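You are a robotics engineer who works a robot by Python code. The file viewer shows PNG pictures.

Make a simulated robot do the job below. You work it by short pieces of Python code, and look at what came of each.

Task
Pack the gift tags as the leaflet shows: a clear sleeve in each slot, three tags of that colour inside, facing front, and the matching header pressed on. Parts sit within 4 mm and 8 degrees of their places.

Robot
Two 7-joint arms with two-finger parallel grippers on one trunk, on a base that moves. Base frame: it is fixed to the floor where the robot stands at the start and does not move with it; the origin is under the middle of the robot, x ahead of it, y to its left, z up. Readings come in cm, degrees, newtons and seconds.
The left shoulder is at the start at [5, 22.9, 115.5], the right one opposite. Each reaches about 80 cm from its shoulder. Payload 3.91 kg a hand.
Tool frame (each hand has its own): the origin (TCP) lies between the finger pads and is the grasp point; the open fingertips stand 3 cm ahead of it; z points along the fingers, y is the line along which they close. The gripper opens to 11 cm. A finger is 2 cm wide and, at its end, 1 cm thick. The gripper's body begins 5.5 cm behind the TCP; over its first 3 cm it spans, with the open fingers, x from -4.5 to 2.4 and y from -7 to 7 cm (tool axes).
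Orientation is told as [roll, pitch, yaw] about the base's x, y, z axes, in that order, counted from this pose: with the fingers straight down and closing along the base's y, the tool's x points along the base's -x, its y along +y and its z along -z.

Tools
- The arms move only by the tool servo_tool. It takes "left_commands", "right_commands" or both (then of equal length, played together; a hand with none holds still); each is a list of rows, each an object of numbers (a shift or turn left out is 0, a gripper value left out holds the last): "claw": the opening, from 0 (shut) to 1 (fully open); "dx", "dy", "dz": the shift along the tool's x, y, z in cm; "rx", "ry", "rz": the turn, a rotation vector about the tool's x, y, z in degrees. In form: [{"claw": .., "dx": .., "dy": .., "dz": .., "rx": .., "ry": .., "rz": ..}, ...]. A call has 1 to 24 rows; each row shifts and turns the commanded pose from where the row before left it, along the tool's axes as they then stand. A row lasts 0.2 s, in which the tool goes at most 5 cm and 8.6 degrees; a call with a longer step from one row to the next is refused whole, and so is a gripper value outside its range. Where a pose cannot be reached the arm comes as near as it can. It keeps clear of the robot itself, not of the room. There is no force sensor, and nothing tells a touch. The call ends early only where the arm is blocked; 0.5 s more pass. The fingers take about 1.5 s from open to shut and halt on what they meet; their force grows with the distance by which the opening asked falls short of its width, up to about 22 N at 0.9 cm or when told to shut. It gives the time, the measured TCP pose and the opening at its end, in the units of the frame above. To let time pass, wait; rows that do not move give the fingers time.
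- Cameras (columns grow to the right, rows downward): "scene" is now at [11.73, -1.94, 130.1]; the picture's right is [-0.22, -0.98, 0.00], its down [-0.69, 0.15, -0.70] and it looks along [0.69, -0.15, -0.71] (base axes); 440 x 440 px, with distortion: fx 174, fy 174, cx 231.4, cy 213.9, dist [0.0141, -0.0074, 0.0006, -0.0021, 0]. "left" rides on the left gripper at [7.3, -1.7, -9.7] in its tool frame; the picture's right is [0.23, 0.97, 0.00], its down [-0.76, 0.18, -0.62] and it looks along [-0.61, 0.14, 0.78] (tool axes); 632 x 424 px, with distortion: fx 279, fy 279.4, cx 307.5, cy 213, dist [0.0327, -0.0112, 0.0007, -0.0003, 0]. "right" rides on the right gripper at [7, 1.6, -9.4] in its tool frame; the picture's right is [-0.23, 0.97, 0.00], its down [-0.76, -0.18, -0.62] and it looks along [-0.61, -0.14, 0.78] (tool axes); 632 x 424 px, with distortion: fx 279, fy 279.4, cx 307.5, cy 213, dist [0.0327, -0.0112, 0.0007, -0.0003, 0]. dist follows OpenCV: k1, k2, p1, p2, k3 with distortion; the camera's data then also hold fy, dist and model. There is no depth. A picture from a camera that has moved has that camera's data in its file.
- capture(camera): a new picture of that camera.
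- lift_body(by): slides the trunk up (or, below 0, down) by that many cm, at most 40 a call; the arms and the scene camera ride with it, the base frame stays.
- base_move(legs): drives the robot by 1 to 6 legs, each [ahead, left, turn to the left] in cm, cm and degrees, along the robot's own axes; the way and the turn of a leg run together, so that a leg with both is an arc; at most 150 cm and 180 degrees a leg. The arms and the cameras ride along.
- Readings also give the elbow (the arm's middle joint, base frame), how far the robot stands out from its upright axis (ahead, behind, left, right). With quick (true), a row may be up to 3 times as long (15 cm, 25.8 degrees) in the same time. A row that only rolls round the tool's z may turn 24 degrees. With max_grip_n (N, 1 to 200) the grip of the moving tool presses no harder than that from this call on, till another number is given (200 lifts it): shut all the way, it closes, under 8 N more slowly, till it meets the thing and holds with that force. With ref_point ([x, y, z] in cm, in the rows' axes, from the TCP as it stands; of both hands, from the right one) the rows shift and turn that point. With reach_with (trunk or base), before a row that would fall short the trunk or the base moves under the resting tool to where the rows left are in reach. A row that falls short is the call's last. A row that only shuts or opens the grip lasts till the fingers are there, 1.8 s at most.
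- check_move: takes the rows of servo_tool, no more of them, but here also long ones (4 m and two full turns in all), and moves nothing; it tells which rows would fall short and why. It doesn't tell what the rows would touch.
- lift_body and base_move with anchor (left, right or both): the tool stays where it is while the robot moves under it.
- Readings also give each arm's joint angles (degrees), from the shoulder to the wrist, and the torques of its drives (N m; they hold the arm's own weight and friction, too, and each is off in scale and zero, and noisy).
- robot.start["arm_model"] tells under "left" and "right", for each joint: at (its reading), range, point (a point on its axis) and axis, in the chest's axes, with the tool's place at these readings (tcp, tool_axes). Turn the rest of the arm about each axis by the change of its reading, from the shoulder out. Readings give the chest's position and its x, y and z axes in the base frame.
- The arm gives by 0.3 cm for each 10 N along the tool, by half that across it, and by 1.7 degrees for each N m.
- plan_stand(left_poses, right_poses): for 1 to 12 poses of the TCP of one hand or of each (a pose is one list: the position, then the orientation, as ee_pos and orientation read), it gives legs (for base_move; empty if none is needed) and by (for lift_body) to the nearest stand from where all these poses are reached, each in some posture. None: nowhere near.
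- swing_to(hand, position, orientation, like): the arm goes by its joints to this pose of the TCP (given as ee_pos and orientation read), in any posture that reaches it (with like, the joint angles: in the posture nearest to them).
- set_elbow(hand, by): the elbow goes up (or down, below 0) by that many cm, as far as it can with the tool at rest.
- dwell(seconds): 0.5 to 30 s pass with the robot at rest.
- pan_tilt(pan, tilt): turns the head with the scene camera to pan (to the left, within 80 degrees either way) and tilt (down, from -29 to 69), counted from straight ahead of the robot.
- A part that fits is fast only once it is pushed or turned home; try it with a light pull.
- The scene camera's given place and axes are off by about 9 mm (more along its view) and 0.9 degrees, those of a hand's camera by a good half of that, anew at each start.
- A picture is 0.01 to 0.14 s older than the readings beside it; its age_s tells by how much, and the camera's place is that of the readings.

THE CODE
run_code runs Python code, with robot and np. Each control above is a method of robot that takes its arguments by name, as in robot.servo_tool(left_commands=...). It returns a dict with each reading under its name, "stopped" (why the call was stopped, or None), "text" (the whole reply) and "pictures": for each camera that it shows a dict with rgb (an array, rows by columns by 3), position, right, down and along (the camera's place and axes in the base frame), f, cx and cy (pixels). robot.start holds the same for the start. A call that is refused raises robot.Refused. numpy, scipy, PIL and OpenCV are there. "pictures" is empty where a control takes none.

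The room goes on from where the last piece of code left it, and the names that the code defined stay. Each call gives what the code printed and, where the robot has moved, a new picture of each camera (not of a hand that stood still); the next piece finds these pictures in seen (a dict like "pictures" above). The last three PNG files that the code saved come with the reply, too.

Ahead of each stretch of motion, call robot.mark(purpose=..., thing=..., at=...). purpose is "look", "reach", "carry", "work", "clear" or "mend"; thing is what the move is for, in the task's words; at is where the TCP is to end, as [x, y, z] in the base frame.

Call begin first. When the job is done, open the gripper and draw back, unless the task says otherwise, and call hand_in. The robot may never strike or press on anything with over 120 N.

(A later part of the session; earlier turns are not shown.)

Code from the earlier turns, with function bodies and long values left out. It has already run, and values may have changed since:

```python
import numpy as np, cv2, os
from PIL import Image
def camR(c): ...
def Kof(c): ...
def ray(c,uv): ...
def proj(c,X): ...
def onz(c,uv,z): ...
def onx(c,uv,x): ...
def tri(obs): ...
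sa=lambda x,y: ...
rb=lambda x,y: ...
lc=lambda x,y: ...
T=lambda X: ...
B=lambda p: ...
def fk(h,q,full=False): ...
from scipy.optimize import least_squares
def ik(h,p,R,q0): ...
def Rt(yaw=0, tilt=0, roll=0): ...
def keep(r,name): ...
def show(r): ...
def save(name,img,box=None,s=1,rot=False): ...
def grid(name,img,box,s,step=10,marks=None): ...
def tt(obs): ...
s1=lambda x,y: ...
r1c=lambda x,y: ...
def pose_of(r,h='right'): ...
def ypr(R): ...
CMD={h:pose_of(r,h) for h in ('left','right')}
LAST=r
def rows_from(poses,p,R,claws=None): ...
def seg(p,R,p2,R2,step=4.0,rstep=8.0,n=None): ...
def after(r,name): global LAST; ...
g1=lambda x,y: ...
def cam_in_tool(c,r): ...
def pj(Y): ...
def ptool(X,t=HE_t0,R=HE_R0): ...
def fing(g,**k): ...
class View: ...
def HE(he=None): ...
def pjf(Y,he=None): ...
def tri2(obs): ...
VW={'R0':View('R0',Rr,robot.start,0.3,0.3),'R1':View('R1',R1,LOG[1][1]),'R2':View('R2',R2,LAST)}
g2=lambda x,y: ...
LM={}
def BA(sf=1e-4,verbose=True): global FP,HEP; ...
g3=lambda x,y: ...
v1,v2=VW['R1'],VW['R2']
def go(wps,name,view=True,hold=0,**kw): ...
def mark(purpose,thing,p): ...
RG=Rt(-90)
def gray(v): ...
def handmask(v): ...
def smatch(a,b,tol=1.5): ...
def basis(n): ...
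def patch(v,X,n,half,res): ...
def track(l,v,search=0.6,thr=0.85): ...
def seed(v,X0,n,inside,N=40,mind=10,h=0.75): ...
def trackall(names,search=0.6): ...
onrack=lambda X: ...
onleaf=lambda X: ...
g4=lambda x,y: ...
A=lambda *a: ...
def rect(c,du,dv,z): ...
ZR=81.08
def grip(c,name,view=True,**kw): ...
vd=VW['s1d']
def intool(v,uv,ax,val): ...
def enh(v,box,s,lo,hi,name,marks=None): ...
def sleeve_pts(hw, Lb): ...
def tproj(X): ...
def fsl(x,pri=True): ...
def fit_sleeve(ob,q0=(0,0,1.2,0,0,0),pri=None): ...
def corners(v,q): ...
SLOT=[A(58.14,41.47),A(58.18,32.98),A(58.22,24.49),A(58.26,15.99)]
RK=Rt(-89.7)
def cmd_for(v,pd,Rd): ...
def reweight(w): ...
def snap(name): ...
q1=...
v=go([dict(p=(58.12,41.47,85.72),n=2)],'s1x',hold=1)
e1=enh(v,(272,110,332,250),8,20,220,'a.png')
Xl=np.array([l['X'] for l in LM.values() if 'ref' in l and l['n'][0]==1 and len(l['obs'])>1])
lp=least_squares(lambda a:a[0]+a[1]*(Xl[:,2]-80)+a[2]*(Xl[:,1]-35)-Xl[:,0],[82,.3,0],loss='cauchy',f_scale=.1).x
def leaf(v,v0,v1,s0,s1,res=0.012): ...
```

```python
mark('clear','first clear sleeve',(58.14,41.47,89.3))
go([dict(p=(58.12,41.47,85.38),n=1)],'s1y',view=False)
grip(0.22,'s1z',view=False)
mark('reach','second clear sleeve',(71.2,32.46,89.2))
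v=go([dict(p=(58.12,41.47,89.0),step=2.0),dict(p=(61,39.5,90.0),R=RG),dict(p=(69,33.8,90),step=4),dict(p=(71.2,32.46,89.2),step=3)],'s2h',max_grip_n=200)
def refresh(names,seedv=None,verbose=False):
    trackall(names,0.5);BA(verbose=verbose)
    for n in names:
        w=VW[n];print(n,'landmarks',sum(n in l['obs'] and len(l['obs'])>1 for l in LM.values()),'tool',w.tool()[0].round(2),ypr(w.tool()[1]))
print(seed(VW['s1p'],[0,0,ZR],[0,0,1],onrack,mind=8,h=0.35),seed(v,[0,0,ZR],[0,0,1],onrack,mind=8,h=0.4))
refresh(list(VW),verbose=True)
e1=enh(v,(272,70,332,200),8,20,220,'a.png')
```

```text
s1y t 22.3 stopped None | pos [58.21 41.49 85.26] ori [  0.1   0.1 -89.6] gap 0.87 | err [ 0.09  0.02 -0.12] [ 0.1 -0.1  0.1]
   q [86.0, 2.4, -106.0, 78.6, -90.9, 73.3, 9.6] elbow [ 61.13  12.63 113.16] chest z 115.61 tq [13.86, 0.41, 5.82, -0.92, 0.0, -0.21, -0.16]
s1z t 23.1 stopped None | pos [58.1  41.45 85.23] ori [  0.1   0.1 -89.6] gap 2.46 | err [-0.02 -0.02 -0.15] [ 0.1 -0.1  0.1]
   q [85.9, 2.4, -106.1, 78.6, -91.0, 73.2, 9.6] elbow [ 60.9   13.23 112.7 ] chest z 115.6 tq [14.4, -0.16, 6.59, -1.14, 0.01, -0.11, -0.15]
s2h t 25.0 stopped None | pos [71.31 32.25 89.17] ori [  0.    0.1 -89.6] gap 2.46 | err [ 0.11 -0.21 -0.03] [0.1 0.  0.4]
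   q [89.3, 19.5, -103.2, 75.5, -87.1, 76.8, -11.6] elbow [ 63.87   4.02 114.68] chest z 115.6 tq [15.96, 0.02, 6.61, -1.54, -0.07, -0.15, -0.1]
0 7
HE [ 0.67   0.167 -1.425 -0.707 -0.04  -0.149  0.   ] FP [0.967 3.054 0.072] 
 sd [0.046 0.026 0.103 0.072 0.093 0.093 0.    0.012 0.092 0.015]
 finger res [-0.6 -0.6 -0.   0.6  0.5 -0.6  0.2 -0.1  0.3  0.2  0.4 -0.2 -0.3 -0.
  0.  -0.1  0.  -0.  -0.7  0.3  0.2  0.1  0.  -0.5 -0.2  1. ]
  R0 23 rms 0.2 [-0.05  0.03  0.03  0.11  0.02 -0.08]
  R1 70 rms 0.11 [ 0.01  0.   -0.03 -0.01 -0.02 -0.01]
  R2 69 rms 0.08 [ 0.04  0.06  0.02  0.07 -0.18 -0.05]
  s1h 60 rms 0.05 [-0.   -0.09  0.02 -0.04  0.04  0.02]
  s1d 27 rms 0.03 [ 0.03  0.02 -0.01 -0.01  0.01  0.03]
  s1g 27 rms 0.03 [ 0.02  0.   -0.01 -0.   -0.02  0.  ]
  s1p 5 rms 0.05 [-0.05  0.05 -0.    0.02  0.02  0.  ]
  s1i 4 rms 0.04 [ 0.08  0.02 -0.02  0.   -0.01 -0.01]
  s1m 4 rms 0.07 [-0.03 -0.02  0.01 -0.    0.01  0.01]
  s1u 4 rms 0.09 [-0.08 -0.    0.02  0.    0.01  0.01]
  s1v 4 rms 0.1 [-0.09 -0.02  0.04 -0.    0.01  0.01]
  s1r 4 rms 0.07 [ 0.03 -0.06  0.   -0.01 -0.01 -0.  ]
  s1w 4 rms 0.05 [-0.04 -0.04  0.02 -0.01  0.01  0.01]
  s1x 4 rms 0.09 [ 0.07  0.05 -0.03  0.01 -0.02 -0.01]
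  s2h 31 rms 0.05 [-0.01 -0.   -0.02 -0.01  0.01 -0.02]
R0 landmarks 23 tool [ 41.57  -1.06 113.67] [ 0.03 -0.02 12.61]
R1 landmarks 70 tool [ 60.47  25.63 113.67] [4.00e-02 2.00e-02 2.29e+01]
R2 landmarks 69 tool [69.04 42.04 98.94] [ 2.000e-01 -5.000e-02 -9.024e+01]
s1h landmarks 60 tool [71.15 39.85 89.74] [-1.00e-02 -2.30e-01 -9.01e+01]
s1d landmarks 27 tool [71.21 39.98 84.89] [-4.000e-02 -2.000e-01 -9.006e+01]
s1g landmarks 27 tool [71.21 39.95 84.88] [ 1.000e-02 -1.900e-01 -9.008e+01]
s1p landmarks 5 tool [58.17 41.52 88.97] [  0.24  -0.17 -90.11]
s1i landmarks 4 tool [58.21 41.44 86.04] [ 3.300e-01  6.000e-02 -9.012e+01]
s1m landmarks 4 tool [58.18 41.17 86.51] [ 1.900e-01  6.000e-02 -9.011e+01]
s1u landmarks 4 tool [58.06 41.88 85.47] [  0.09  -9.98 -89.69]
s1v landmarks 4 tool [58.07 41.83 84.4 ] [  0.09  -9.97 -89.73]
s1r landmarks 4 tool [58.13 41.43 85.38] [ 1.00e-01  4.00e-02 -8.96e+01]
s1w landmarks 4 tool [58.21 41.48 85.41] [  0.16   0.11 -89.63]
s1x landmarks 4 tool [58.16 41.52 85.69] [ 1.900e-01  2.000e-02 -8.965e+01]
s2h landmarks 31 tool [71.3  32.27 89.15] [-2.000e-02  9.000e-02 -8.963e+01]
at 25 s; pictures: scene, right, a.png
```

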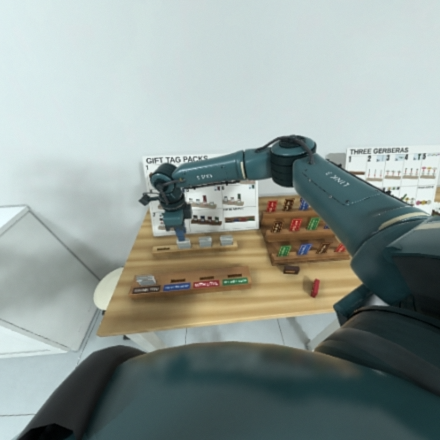

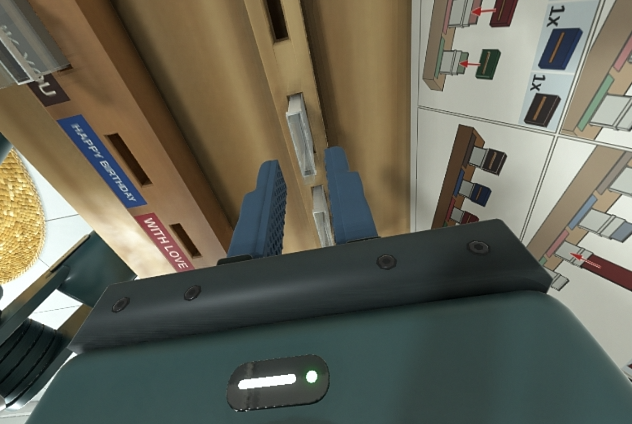

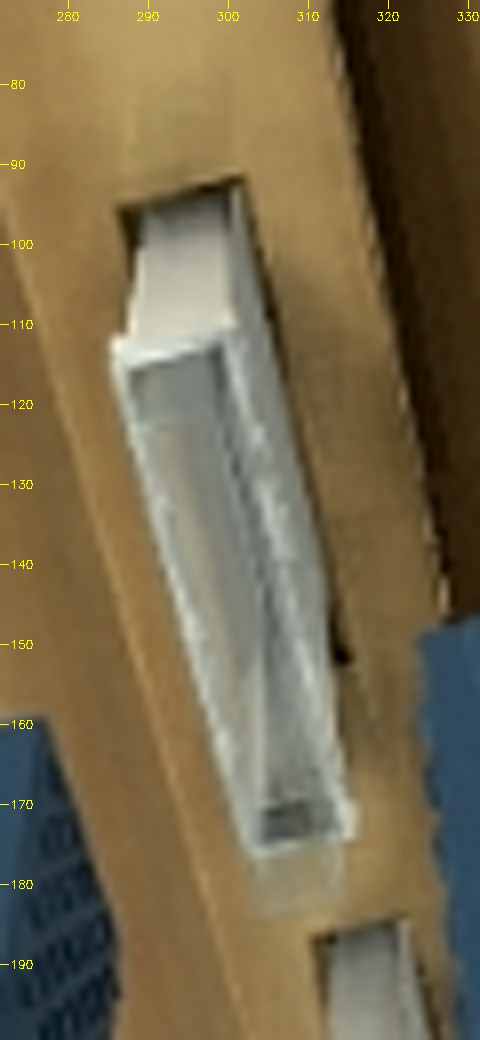

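```python
for uv,z in [((111,338),83.25),((111,366),83.65),((247,857),83.65),((357,838),83.65),((115,206),80.07),((247,175),80.07)]: print(v.on(e1(*uv),2,z).round(2))
def off(v): return v.tool()[0]-CMD['right'][0]
pc,Rc=cmd_for(v,A(71.22,32.45,85.05),Rt(-89.9));print(pc.round(2),ypr(Rc))
mark('reach','second clear sleeve',(71.22,32.45,85.05))
v=go([dict(p=pc,R=Rc,step=1.5)],'s2d');refresh(['s2d'])
e1=enh(v,(272,110,332,250),8,20,220,'a.png')
```

```text
[70.72 34.7  83.25]
[70.72 34.63 83.65]
[70.75 30.4  83.65]
[71.69 30.38 83.65]
[70.61 34.76 80.07]
[71.76 34.76 80.07]
[71.12 32.64 85.1 ] [ 2.000e-02 -9.000e-02 -9.027e+01]
s2d t 26.1 stopped None | pos [71.21 32.62 85.01] ori [  0.    0.1 -90.1] gap 2.46 | err [ 0.09 -0.02 -0.09] [0.19 0.02 0.17]
   q [85.2, 17.7, -104.7, 72.6, -89.6, 73.2, -11.5] elbow [ 63.23   4.93 112.72] chest z 115.6 tq [15.88, 0.87, 6.02, -1.15, 0.01, -0.16, -0.13]
s2d landmarks 17 tool [71.17 32.65 85.01] [ -0.     0.12 -90.15]
at 26 s; pictures: scene, right, a.png
```

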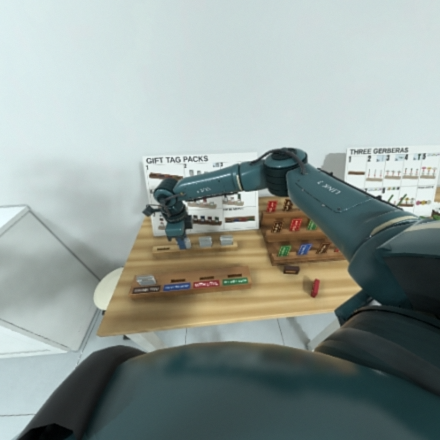

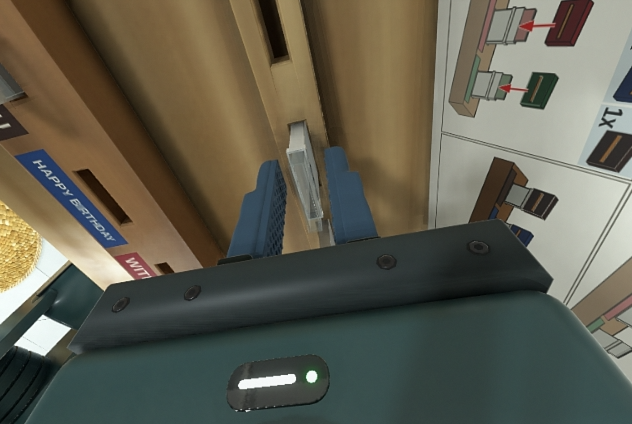

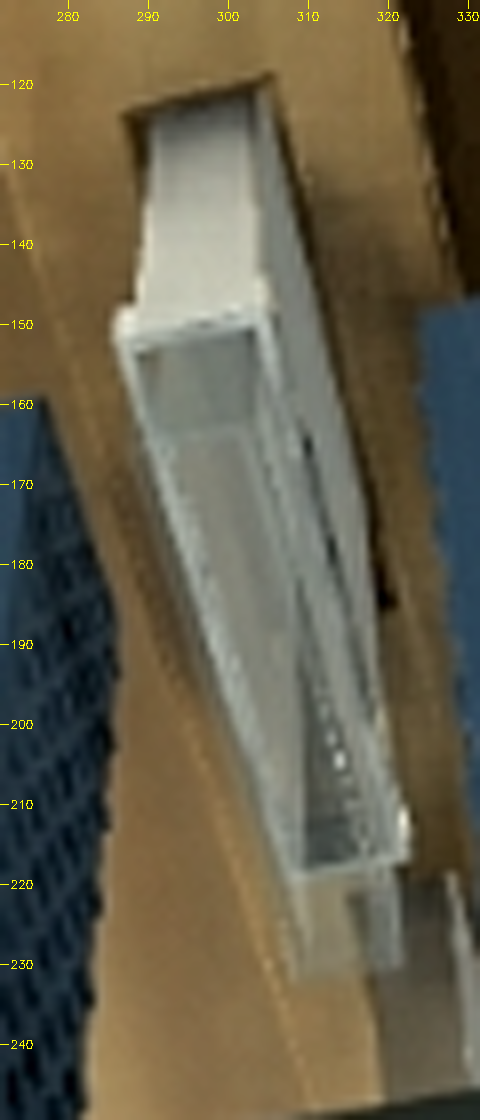

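```python
def topview(v,c,du,dv,z,res=0.01,lo=10,hi=170):
    vv,uu=np.meshgrid(np.arange(c[1]+dv,c[1]-dv,-res),np.arange(c[0]+du,c[0]-du,-res))
    uv=v.proj(np.stack([uu,vv,np.full(uu.shape,z)],-1).reshape(-1,3)).reshape(*uu.shape,2).astype(np.float32)
    im=cv2.remap(v.rgb,uv[...,0],uv[...,1],cv2.INTER_CUBIC).astype(float);return (np.clip((im-lo)/(hi-lo),0,1)*255).astype(np.uint8)
def slotimg(v,i):
    im=topview(v,SLOT[i],1.3,4.2,ZR).copy()
    for dx in (-2.2,2.2,-3.78,3.78): 
        x=int(420+dx*100);cv2.line(im,(x,40),(x,70),(0,255,255),1);cv2.line(im,(x,190),(x,215),(0,255,255),1)
    for dy in (-.5,.5):
        y=int(130+dy*100);cv2.line(im,(140,y),(180,y),(0,255,255),1);cv2.line(im,(660,y),(700,y),(0,255,255),1)
    cv2.putText(im,v.name+' slot%d'%(i+1),(5,20),0,.6,(255,255,255),1);return im
Image.fromarray(np.vstack([slotimg(VW[k],i) for k,i in [('s1d',0),('R1',0),('s2d',1),('R1',1),('R1',2),('R1',3)]])).save('b.png')
q2=fit_sleeve(dict(bbF=e1(115,310),bbB=e1(272,278),btF=e1(115,345),farF=e1(302,872),farB=e1(392,855),colB=e1(262,425)),pri=lambda q:[q[4]/.3,(q[2]-1.36)/.05])
grip(0,'s2g',view=False)
p0=CMD['right'][0]
tgt=A(SLOT[1][0],SLOT[1][1]-q2[0],88.1)
mark('carry','second clear sleeve',tgt)
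v=go([dict(p=p0+A(0,0,2.4),step=1.3),dict(p=p0+A(-1.5,0,3.8),step=3),dict(p=tgt+A(2,0,0.7),R=RK,step=3.5),dict(p=tgt,n=2)],'s2p');refresh(['s2p'])
e1=enh(v,(272,95,332,240),8,20,220,'a.png')
```

```text
Traceback (most recent call last):
  File "code39", line 13, in <module>
    Image.fromarray(np.vstack([slotimg(VW[k],i) for k,i in [('s1d',0),('R1',0),('s2d',1),('R1',1),('R1',2),('R1',3)]])).save('b.png')
                    ~~~~~~~~~^^^^^^^^^^^^^^^^^^^^^^^^^^^^^^^^^^^^^^^^^^^^^^^^^^^^^^^^^^^^^^^^^^^^^^^^^^^^^^^^^^^^^^^^^
ValueError: all the input array dimensions except for the concatenation axis must match exactly, but along dimension 1, the array at index 0 has size 841 and the array at index 4 has size 840
at 26 s; pictures: none, as the robot has not moved
```

```python
Image.fromarray(np.vstack([slotimg(VW[k],i)[:260,:840] for k,i in [('s1d',0),('R1',0),('s2d',1),('R1',1),('R1',2),('R1',3)]])).save('b.png')
q2=fit_sleeve(dict(bbF=e1(115,310),bbB=e1(272,278),btF=e1(115,345),farF=e1(302,872),farB=e1(392,855),colB=e1(262,425)),pri=lambda q:[q[4]/.3,(q[2]-1.36)/.05])
assert abs(q2[0]+.15)<.15
grip(0,'s2g',view=False)
p0=CMD['right'][0]
tgt=A(SLOT[1][0],SLOT[1][1]-q2[0],88.1)
mark('carry','second clear sleeve',tgt)
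v=go([dict(p=p0+A(0,0,2.4),step=1.3),dict(p=p0+A(-1.5,0,3.8),step=3),dict(p=tgt+A(2,0,0.7),R=RK,step=3.5),dict(p=tgt,n=2)],'s2p');refresh(['s2p'])
e1=enh(v,(272,95,332,240),8,20,220,'a.png')
```

```text
q [-0.19  0.06  1.41 -0.45  0.3  -0.25] sd [0.02 0.01 0.04 0.59 0.25 0.22] res [ 0.2  0.5  0.1  0.1 -0.3 -0.1 -1.5  0.4  1.  -0.  -0.1 -0.5  0.8 -0.2
 -0.2  0.4  0.4]
s2g t 26.8 stopped None | pos [71.22 32.61 85.02] ori [  0.    0.1 -90.1] gap 0.84 | err [ 0.1  -0.04 -0.08] [0.19 0.02 0.17]
   q [85.2, 17.7, -104.7, 72.6, -89.6, 73.1, -11.5] elbow [ 63.54   5.08 112.39] chest z 115.6 tq [15.69, 0.29, 6.37, -1.63, 0.0, -0.06, -0.13]
s2p t 28.9 stopped None | pos [58.12 33.34 87.99] ori [  0.3   0.1 -89.5] gap 0.84 | err [-0.06  0.18 -0.11] [ 0.1 -0.3  0.2]
   q [90.3, 17.9, -106.0, 99.5, -92.7, 74.2, 14.7] elbow [ 63.69   4.75 115.21] chest z 115.68 tq [13.05, -0.1, 6.68, -0.66, -0.06, -0.19, -0.16]
s2p landmarks 7 tool [58.14 33.28 88.03] [ 3.100e-01  7.000e-02 -8.953e+01]
at 29 s; pictures: scene, right, b.png, a.png
```

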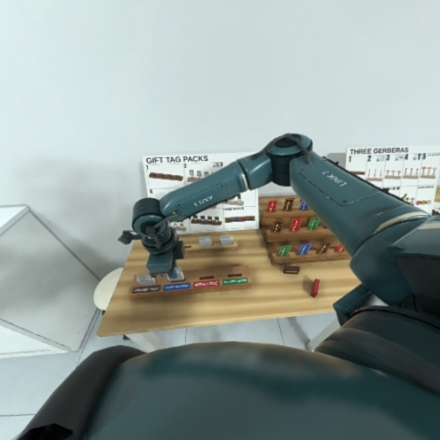

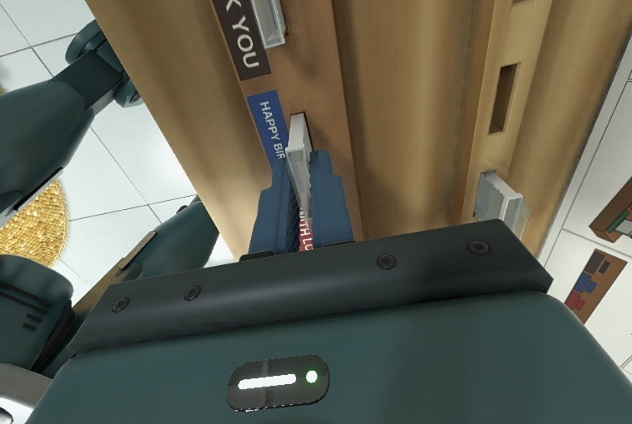

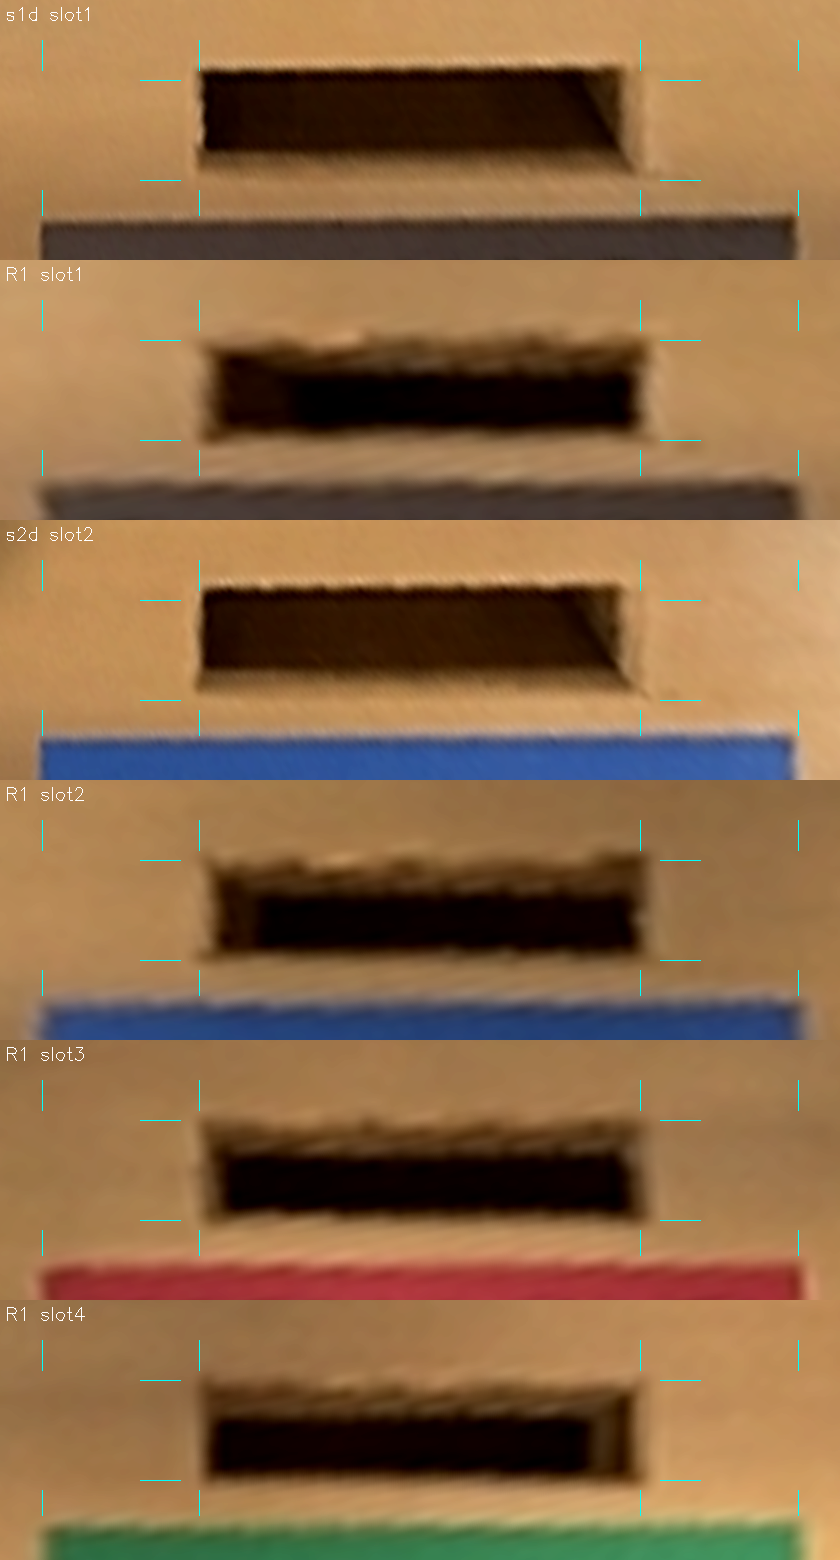

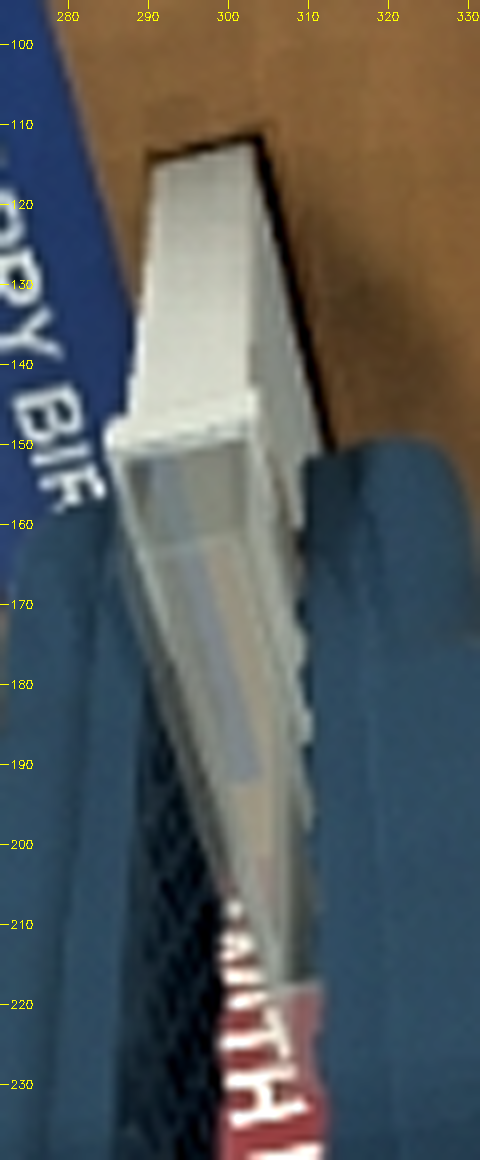

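```python
q2b=fit_sleeve(dict(botF=e1(154,166),botB=e1(254,141),bbF=e1(106,422),bbB=e1(258,390),btF=e1(108,452),farF=e1(283,990),colB=e1(247,535)),pri=lambda q:[q[4]/.5,(q[2]-1.38)/.05])
print(corners(v,q2b).round(2))
zb=corners(v,q2b)[0][2]
print('sleeve edge',[v.on(e1(*uv),2,zb).round(2) for uv in [(154,166),(254,141)]])
print('slot end',[v.on(e1(*uv),2,ZR).round(2) for uv in [(146,153),(263,129),(338,450)]])
```

```text
q [-0.12  0.01  1.4  -0.42  0.2  -0.2 ] sd [0.02 0.01 0.04 0.21 0.19 0.26] res [-0.  -0.1  0.1  0.  -0.1  0.3  0.6 -0.  -0.8  0.4 -0.2 -0.   0.3 -0.5
  0.1 -0.2 -0.2  0.2  0.1]
[[58.2  35.29 81.64]
 [58.24 31.09 81.62]]
sleeve edge [array([57.8 , 35.28, 81.64]), array([58.59, 35.3 , 81.64])]
slot end [array([57.7 , 35.21, 81.08]), array([58.64, 35.19, 81.08]), array([58.66, 32.39, 81.08])]
at 29 s; pictures: none, as the robot has not moved
```

```python
pc=CMD['right'][0]+A(-0.03,-0.18,-0.35)
v=go([dict(p=pc,n=2)],'s2q');refresh(['s2q'])
print(corners(v,q2b).round(2))
e1=enh(v,(275,100,325,160),14,20,220,'a.png')
```

```text
s2q t 29.5 stopped None | pos [58.06 33.2  87.65] ori [  0.3   0.1 -89.5] gap 0.84 | err [-0.09  0.21 -0.1 ] [ 0.1 -0.3  0.2]
   q [89.9, 18.1, -106.3, 99.8, -93.2, 73.9, 14.8] elbow [ 63.49   5.06 114.8 ] chest z 115.68 tq [13.2, 1.16, 6.4, -0.74, -0.06, -0.18, -0.06]
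s2q landmarks 7 tool [58.11 33.13 87.66] [  0.3    0.13 -89.56]
[[58.17 35.15 81.27]
 [58.22 30.95 81.25]]
at 30 s; pictures: scene, right, a.png
```

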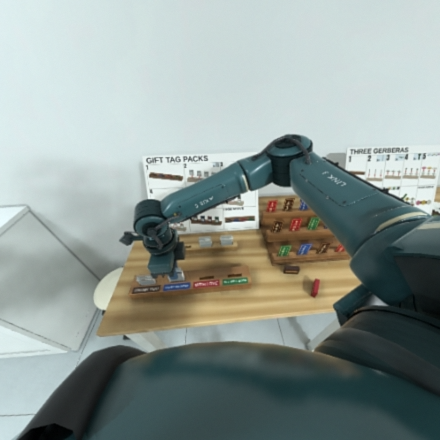

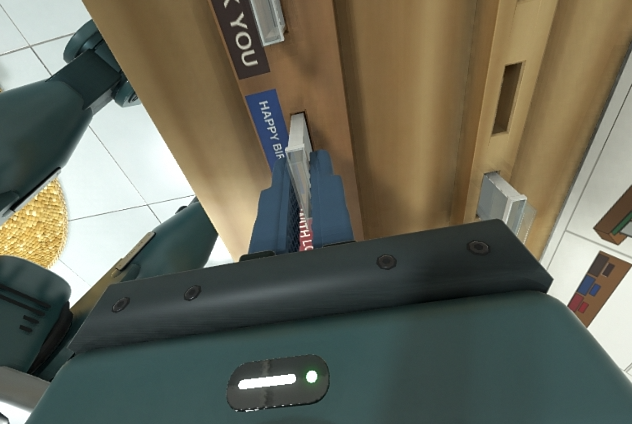

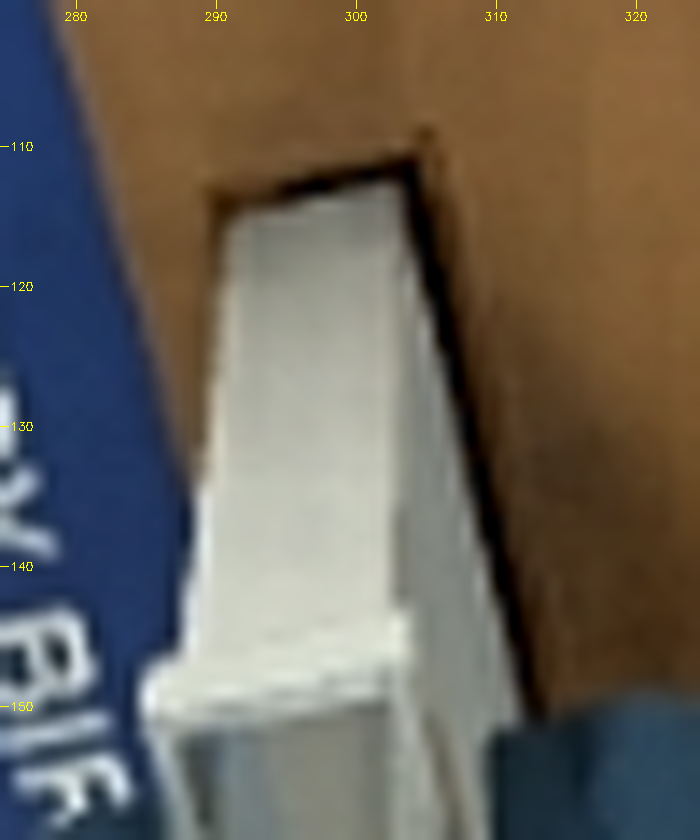

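```python
def zerr(): return pose_of(LAST)[0][2]-CMD['right'][0][2]
def tq(): return np.array(LAST['right_joint torques'])
def Fz(t0):
    """upward force on the hand (N), from the change of the joint torques"""
    P_,RR,pts,axs=fk('right',np.array(LAST['right_joint angles']),True)
    j=np.cross(axs,(P_-pts)/100)[:,2];return float(j@(t0-tq())/(j@j))
z0,t0=zerr(),tq()
mark('carry','second clear sleeve',CMD['right'][0]+A(0,0,-2.2))
go([dict(p=CMD['right'][0]+A(-0.01,-0.05,-0.1),n=1),dict(p=CMD['right'][0]+A(-0.01,-0.05,-0.55),n=2)],'s2i',view=False)
print(zerr()-z0,Fz(t0))
if zerr()-z0<0.15:
    go([dict(p=CMD['right'][0]+A(0,0,-1.75),n=3)],'s2j',view=False);print(zerr()-z0,Fz(t0))
v=snap('s2j');refresh(['s2j']);print(corners(v,q2b).round(2))
e1=enh(v,(272,110,332,240),8,20,220,'a.png')
```

```text
s2i t 30.5 stopped None | pos [58.07 32.97 87.14] ori [  0.2   0.2 -89.5] gap 0.84 | err [-0.07  0.04 -0.06] [ 0.2 -0.2  0.2]
   q [89.3, 18.1, -106.7, 99.7, -93.9, 73.3, 14.8] elbow [ 63.67   4.78 114.71] chest z 115.67 tq [13.37, 0.71, 6.01, -0.16, 0.03, 0.09, -0.14]
0.03999999999999204 0.22406693708831865
s2j t 31.4 stopped None | pos [58.11 32.99 85.4 ] ori [  0.2   0.1 -89.5] gap 0.84 | err [-0.03  0.06 -0.05] [ 0.1 -0.2  0.2]
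   q [87.7, 17.6, -107.7, 98.5, -95.4, 72.1, 14.7] elbow [ 63.38   4.83 113.74] chest z 115.68 tq [12.24, -0.19, 4.91, -0.66, -0.16, -0.26, -0.1]
0.04999999999999716 3.5275473635579417
s2j landmarks 6 tool [58.11 33.01 85.44] [  0.2    0.13 -89.54]
[[58.16 35.03 79.06]
 [58.2  30.83 79.03]]
at 31 s; pictures: scene, right, a.png
```

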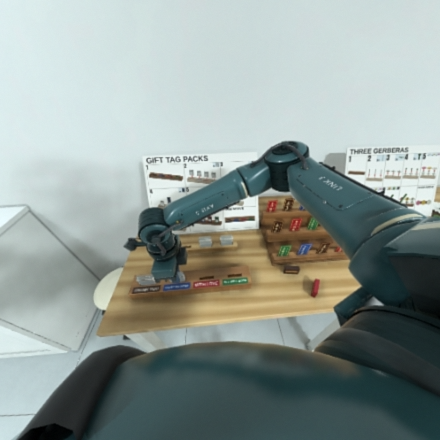

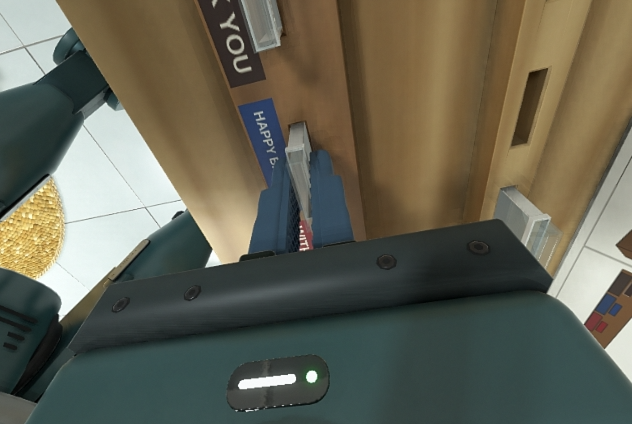

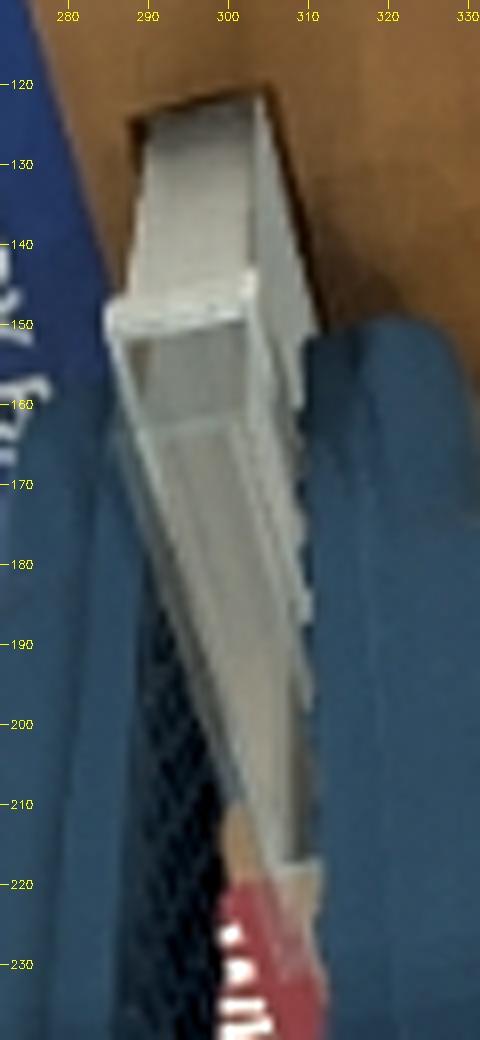

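```python
def release_and_hover(thing,nxt,tgt,name,R=None,claw=0.22):
    p0=CMD['right'][0]
    mark('clear',thing,(p0[0],p0[1],89))
    grip(claw,name+'o',view=False)
    mark('reach',nxt,tgt)
    d=(A(*tgt)-p0)*A(1,1,0);d/=np.linalg.norm(d)
    v=go([dict(p=(p0[0],p0[1],88.9),step=2.0),dict(p=A(p0[0],p0[1],89.9)+3*d,R=R if R is not None else RG),dict(p=A(tgt[0],tgt[1],89.9)-2*d,step=4),dict(p=tgt,n=2)],name)
    refresh([name]);return v
v=release_and_hover('second clear sleeve','third clear sleeve',(71.2,25.0,89.2),'s3h')
print(seed(v,[0,0,ZR],[0,0,1],onrack,mind=8,h=0.4),seed(v,[lp[0],35,80],[1,-lp[2],-lp[1]],onleaf,N=20,mind=14))
refresh(['s2h','s2d','s2p','s2q','s2j','R1','s3h'])
e1=enh(v,(272,70,332,200),8,20,220,'a.png')
```

```text
s3ho t 32.2 stopped None | pos [58.08 33.1  85.22] ori [  0.3   0.1 -89.5] gap 2.43 | err [-0.06  0.16 -0.23] [ 0.1 -0.3  0.2]
   q [87.6, 17.6, -107.8, 98.5, -95.5, 72.0, 14.7] elbow [ 63.38   4.83 113.72] chest z 115.67 tq [13.83, 0.18, 6.36, -0.56, 0.03, -0.11, -0.11]
s3h t 34.7 stopped None | pos [71.3  25.1  88.97] ori [  0.   -0.2 -90. ] gap 2.43 | err [ 0.1   0.1  -0.23] [-0.2 -0.   0. ]
   q [91.4, 32.2, -105.9, 88.6, -88.5, 75.1, -10.9] elbow [ 63.88  -2.89 115.87] chest z 115.72 tq [14.78, 0.3, 6.51, -1.28, -0.11, -0.08, -0.14]
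s3h landmarks 15 tool [71.29 25.07 89.  ] [ 1.000e-02 -1.800e-01 -9.005e+01]
7 20
s2h landmarks 34 tool [71.31 32.28 89.16] [-3.000e-02  1.000e-01 -8.961e+01]
s2d landmarks 18 tool [71.17 32.67 85.01] [-1.000e-02  1.200e-01 -9.014e+01]
s2p landmarks 9 tool [58.13 33.28 88.01] [ 3.10e-01  7.00e-02 -8.96e+01]
s2q landmarks 9 tool [58.11 33.12 87.65] [  0.29   0.14 -89.57]
s2j landmarks 6 tool [58.11 33.01 85.44] [  0.2    0.13 -89.54]
R1 landmarks 97 tool [ 60.46  25.64 113.65] [6.000e-02 2.000e-02 2.293e+01]
s3h landmarks 35 tool [71.29 25.07 89.01] [ 2.000e-02 -1.900e-01 -9.005e+01]
at 35 s; pictures: scene, right, a.png
```

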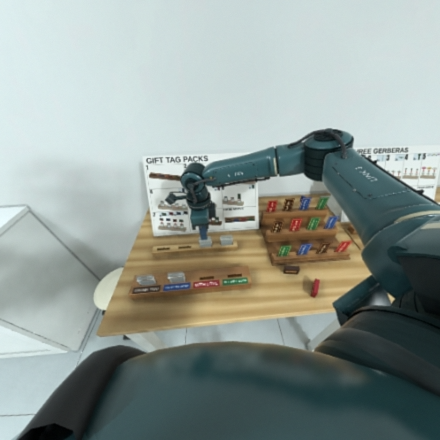

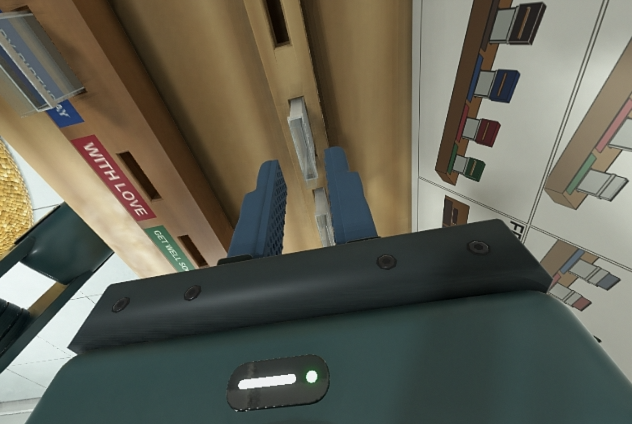

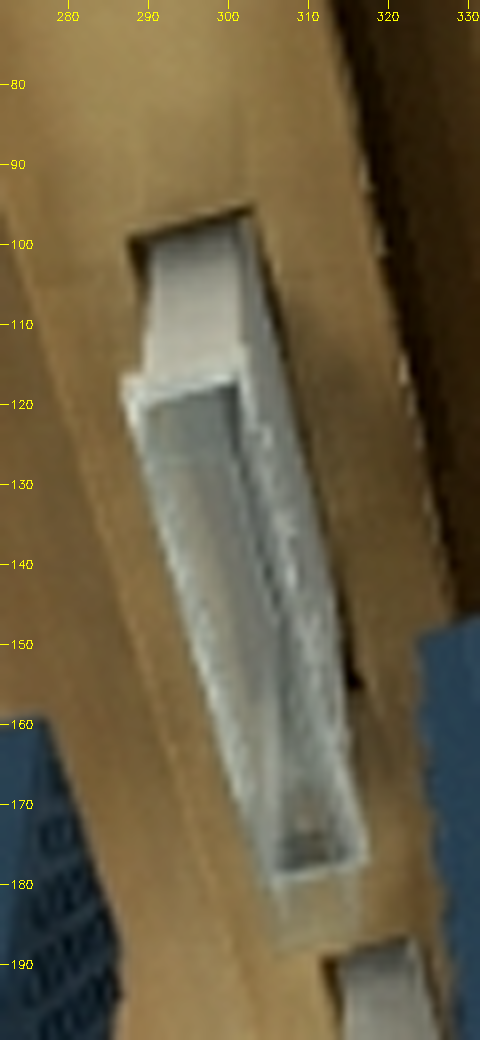

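```python
def sl_centre(v,pts):
    P_=np.array([v.on(uv,2,z) for uv,z in pts]);print(P_.round(2))
    return A((P_[0,0]+P_[2,0]+P_[3,0])/3+0.49/3,(P_[0,1]+P_[1,1]+P_[2,1]+P_[3,1])/4)
def take_sleeve(c,i,tag,thing):
    v=VW[tag+'h'];o=off(v)*0.5
    mark('reach',thing,(c[0],c[1],85.0))
    v=go([dict(p=A(c[0],c[1],85.1)-o*A(1,1,0),R=Rt(-89.9),step=1.5)],tag+'d');refresh([tag+'d'])
    p=v.tool()[0];print('offset of sleeve',(c-p[:2]).round(2))
    assert abs(c[0]-p[0])<0.2
    grip(0,tag+'g',view=False)
    p0=CMD['right'][0]
    tgt=A(SLOT[i][0],SLOT[i][1]-(c[1]-p[1])-0.08,81.08+0.6+5+(p[2]-83.62))
    mark('carry',thing,tgt)
    v=go([dict(p=p0+A(0,0,2.4),step=1.3),dict(p=p0+A(-1.5,0,3.8),step=3),dict(p=tgt+A(2,0,0.7),R=RK,step=3.5),dict(p=tgt,n=2)],tag+'p');refresh([tag+'p'])
    return v,p[2]-83.62
c3=sl_centre(v,[(e1(121,378),83.25),(e1(122,404),83.65),(e1(268,885),83.65),(e1(370,862),83.65)]);print(c3)
v,zq=take_sleeve(c3,2,'s3','third clear sleeve')
e1=enh(v,(272,95,332,240),8,20,220,'a.png')
Image.fromarray(np.vstack([slotimg(VW[k],i)[:260,:840] for k,i in [('s2d',1),('s3h',2),('s3d',2)]])).save('b.png')
```

```text
[[70.75 27.23 83.25]
 [70.77 27.18 83.65]
 [70.86 22.95 83.65]
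 [71.74 22.97 83.65]]
[71.2820968  25.07859533]
s3d t 35.7 stopped None | pos [71.28 25.13 85.01] ori [  0.   -0.3 -90. ] gap 2.43 | err [ 0.04  0.08 -0.09] [-0.3 -0.  -0.1]
   q [87.2, 31.1, -107.4, 86.5, -91.5, 71.3, -11.1] elbow [ 63.86  -2.29 113.91] chest z 115.72 tq [14.72, 0.83, 6.67, -0.64, -0.06, -0.08, -0.09]
s3d landmarks 21 tool [71.25 25.   84.95] [ 3.000e-02 -2.800e-01 -9.002e+01]
offset of sleeve [0.03 0.08]
s3g t 36.5 stopped None | pos [71.29 25.12 85.02] ori [  0.   -0.2 -90. ] gap 0.83 | err [ 0.06  0.07 -0.08] [-0.2 -0.  -0.1]
   q [87.2, 31.1, -107.4, 86.5, -91.5, 71.3, -11.0] elbow [ 63.93  -2.31 113.64] chest z 115.72 tq [14.13, 0.68, 6.57, -0.75, -0.01, -0.12, -0.09]
s3p t 38.6 stopped None | pos [58.32 24.45 87.94] ori [  0.   -0.1 -89.4] gap 0.83 | err [ 0.1   0.12 -0.07] [-0.1 -0.   0.3]
   q [92.2, 34.0, -108.9, 115.1, -95.9, 73.3, 14.1] elbow [ 63.8   -3.85 115.63] chest z 115.3 tq [12.03, 0.49, 6.64, -1.25, 0.13, -0.05, -0.15]
s3p landmarks 10 tool [58.33 24.34 87.96] [-2.000e-02 -8.000e-02 -8.944e+01]
at 39 s; pictures: scene, right, a.png, b.png
```

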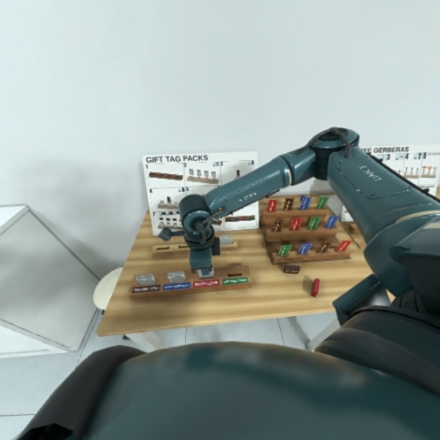

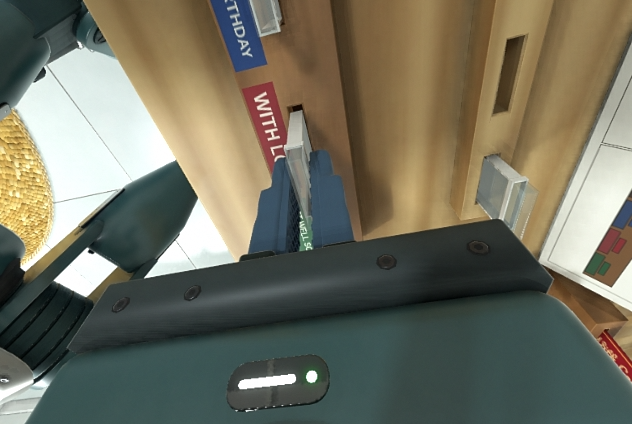

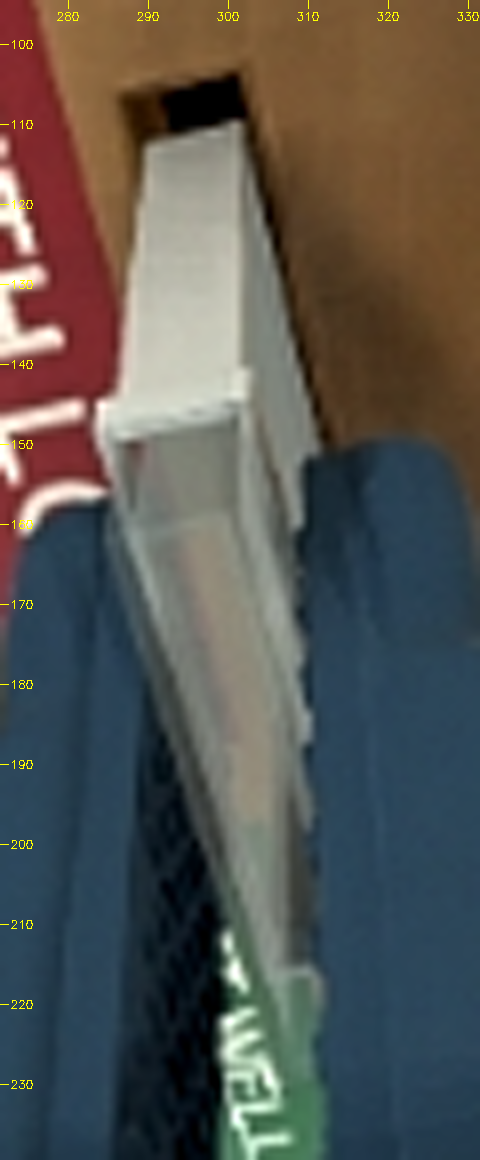

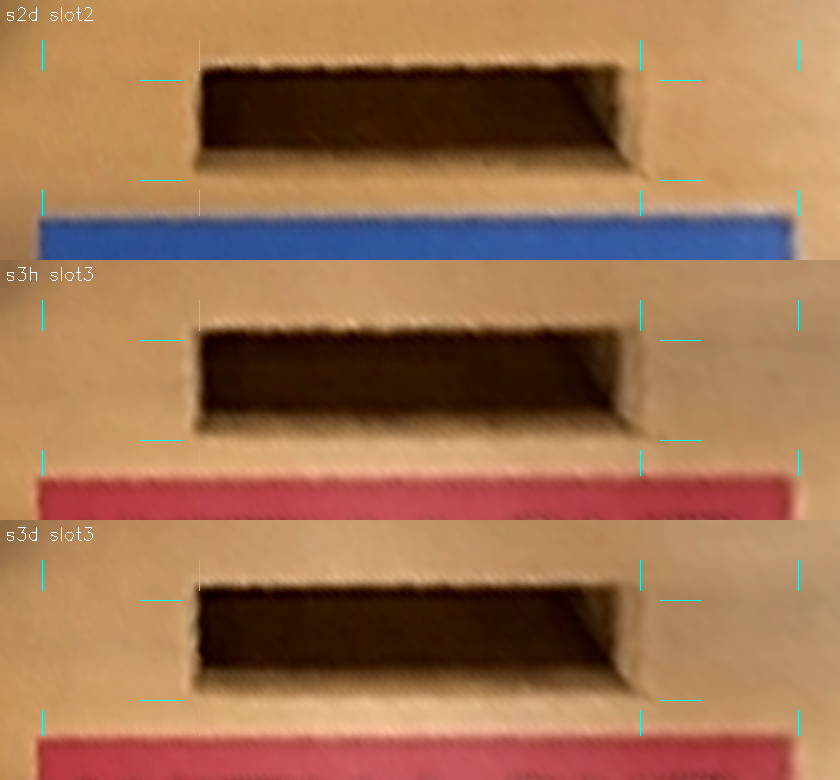

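```python
print('label z',np.median([l['X'][2] for l in LM.values() if l.get('n',[1])[0]==0 and len(l['obs'])>3]))
q3=fit_sleeve(dict(botF=e1(145,143),botB=e1(243,119),bbF=e1(95,404),bbB=e1(250,365),btF=e1(96,432),farF=e1(280,970),colB=e1(238,512)),pri=lambda q:[q[4]/.5,(q[2]-zq)/.05])
def align(v,q,sl,so):
    c=corners(v,q);zb=c[0][2]
    a=np.array([v.on(uv,2,zb) for uv in sl]);b=np.array([v.on(uv,2,ZR) for uv in so])
    print('corners',c.round(2).tolist(),'\nsleeve edge',a.round(2).tolist(),'\nslot end',b.round(2).tolist())
    d=b.mean(0)-a.mean(0);d[1]-=0.08;print('shift',d.round(2));return d
d=align(v,q3,[e1(145,143),e1(243,119)],[e1(120,96),e1(241,70)])
assert np.abs(d[:2]).max()<0.4
d[2]+=0.2
v=go([dict(p=CMD['right'][0]+d,n=2)],'s3q');refresh(['s3q'])
print(corners(v,q3).round(2))
e1=enh(v,(275,100,325,160),14,20,220,'a.png')
```

```text
label z 81.04050871704997
q [ 0.04  0.01  1.38 -0.24  0.46 -0.6 ] sd [0.02 0.01 0.04 0.2  0.19 0.26] res [-0.2  0.   0.3 -0.1 -0.  -0.1  0.4  0.2 -0.6  0.2 -0.3  0.5  0.3 -0.5
  0.1 -0.1 -0.5  0.4  0.4]
corners [[58.31, 26.52, 81.59], [58.4, 22.32, 81.56]] 
sleeve edge [[57.93, 26.51, 81.59], [58.69, 26.52, 81.59]] 
slot end [[57.77, 26.73, 81.08], [58.72, 26.72, 81.08]]
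shift [-0.07  0.13 -0.51]
s3q t 39.3 stopped None | pos [58.35 24.43 87.66] ori [ -0.1  -0.1 -89.4] gap 0.83 | err [ 0.19 -0.03 -0.04] [-0.1  0.1  0.3]
   q [91.9, 33.6, -109.0, 114.8, -96.2, 73.2, 14.3] elbow [ 63.84  -3.78 115.63] chest z 115.3 tq [11.96, 0.36, 6.37, -0.6, 0.03, -0.14, -0.15]
s3q landmarks 10 tool [58.26 24.47 87.67] [-9.000e-02 -8.000e-02 -8.941e+01]
[[58.24 26.65 81.3 ]
 [58.32 22.45 81.27]]
at 39 s; pictures: scene, a.png
```

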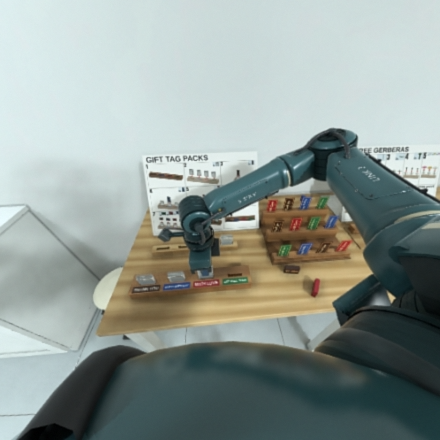

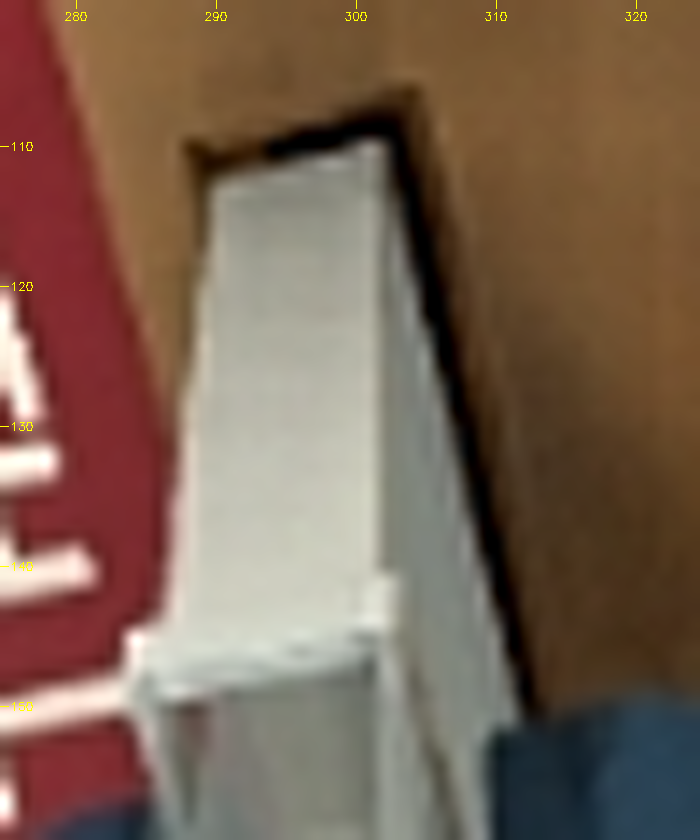

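```python
def sink(v,q,tag,thing,dxy=(0,0)):
    z0,t0=zerr(),tq();zb=corners(v,q)[:,2].mean();p0=CMD['right'][0]+A(*dxy,0)
    mark('carry',thing,p0+A(0,0,79.05-zb))
    go([dict(p=p0+A(0,0,-0.1),n=1),dict(p=p0+A(0,0,80.7-zb),n=2)],tag+'i',view=False);print(zerr()-z0,Fz(t0))
    if zerr()-z0>0.15 or Fz(t0)>4: return False
    go([dict(p=p0+A(0,0,79.0-zb),n=3)],tag+'j',view=False);print(zerr()-z0,Fz(t0))
    w=snap(tag+'j');refresh([tag+'j']);print(corners(w,q).round(2));return corners(w,q)[:,2].mean()<79.2
ok=sink(v,q3,'s3','third clear sleeve',(-0.02,-0.03))
enh(VW['s3j'] if 's3j' in VW else snap('s3i'),(272,100,332,240),7,20,220,'b.png')
if ok:
    v=release_and_hover('third clear sleeve','fourth clear sleeve',(71.25,17.55,89.3),'s4h')
    print(seed(v,[0,0,ZR],[0,0,1],onrack,mind=8,h=0.4),seed(v,[lp[0],35,80],[1,-lp[2],-lp[1]],onleaf,N=15,mind=14))
    refresh(['s3h','s3d','s3p','R1','s4h'])
    e1=enh(v,(272,70,332,200),8,20,220,'a.png')
```

```text
s3i t 40.2 stopped None | pos [58.31 24.44 87.12] ori [  0.   -0.1 -89.4] gap 0.83 | err [0.18 0.   0.01] [-0.1 -0.   0.3]
   q [91.2, 33.5, -109.4, 114.5, -97.0, 72.7, 14.4] elbow [ 63.83  -3.52 115.26] chest z 115.3 tq [11.67, 0.25, 6.37, -0.53, -0.08, -0.11, -0.04]
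0.04704666267009827 0.4924767881884502
s3j t 41.2 stopped None | pos [58.19 24.53 85.39] ori [  0.3  -0.2 -89.6] gap 0.83 | err [ 0.06  0.1  -0.02] [-0.2 -0.3  0.1]
   q [89.3, 32.8, -110.4, 113.7, -99.4, 71.4, 15.1] elbow [ 63.78  -3.54 114.41] chest z 115.31 tq [10.45, -0.65, 5.65, 0.24, 0.25, -0.4, -0.11]
0.017046662670097135 3.5170620507408827
s3j landmarks 7 tool [58.16 24.5  85.41] [  0.26  -0.16 -89.59]
[[58.18 26.67 79.04]
 [58.25 22.47 79.01]]
s4ho t 41.8 stopped None | pos [58.03 24.6  85.24] ori [  0.3  -0.2 -89.5] gap 2.44 | err [-0.1   0.16 -0.17] [-0.2 -0.3  0.2]
   q [89.2, 32.7, -110.5, 113.8, -99.6, 71.4, 15.3] elbow [ 63.65  -3.26 114.36] chest z 115.3 tq [12.05, 1.26, 6.36, -0.52, 0.05, -0.1, -0.16]
s4h t 44.2 stopped None | pos [71.37 17.57 89.28] ori [  0.1   0.1 -89.9] gap 2.44 | err [ 0.12  0.02 -0.02] [ 0.1 -0.1  0.1]
   q [92.3, 45.5, -106.7, 98.5, -90.8, 75.0, -14.1] elbow [ 62.34  -9.85 116.06] chest z 115.75 tq [13.25, 0.68, 6.82, -0.69, -0.07, -0.08, -0.08]
s4h landmarks 10 tool [71.3  17.62 89.22] [ 1.100e-01  5.000e-02 -9.002e+01]
12 15
s3h landmarks 44 tool [71.32 25.1  89.03] [ 3.000e-02 -1.900e-01 -9.004e+01]
s3d landmarks 22 tool [71.27 25.01 84.96] [ 4.000e-02 -2.800e-01 -9.001e+01]
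s3p landmarks 10 tool [58.35 24.32 87.95] [-2.000e-02 -8.000e-02 -8.944e+01]
R1 landmarks 108 tool [ 60.46  25.64 113.63] [4.000e-02 2.000e-02 2.297e+01]
s4h landmarks 21 tool [71.3  17.63 89.22] [ 1.100e-01  5.000e-02 -9.003e+01]
at 44 s; pictures: scene, right, b.png, a.png
```

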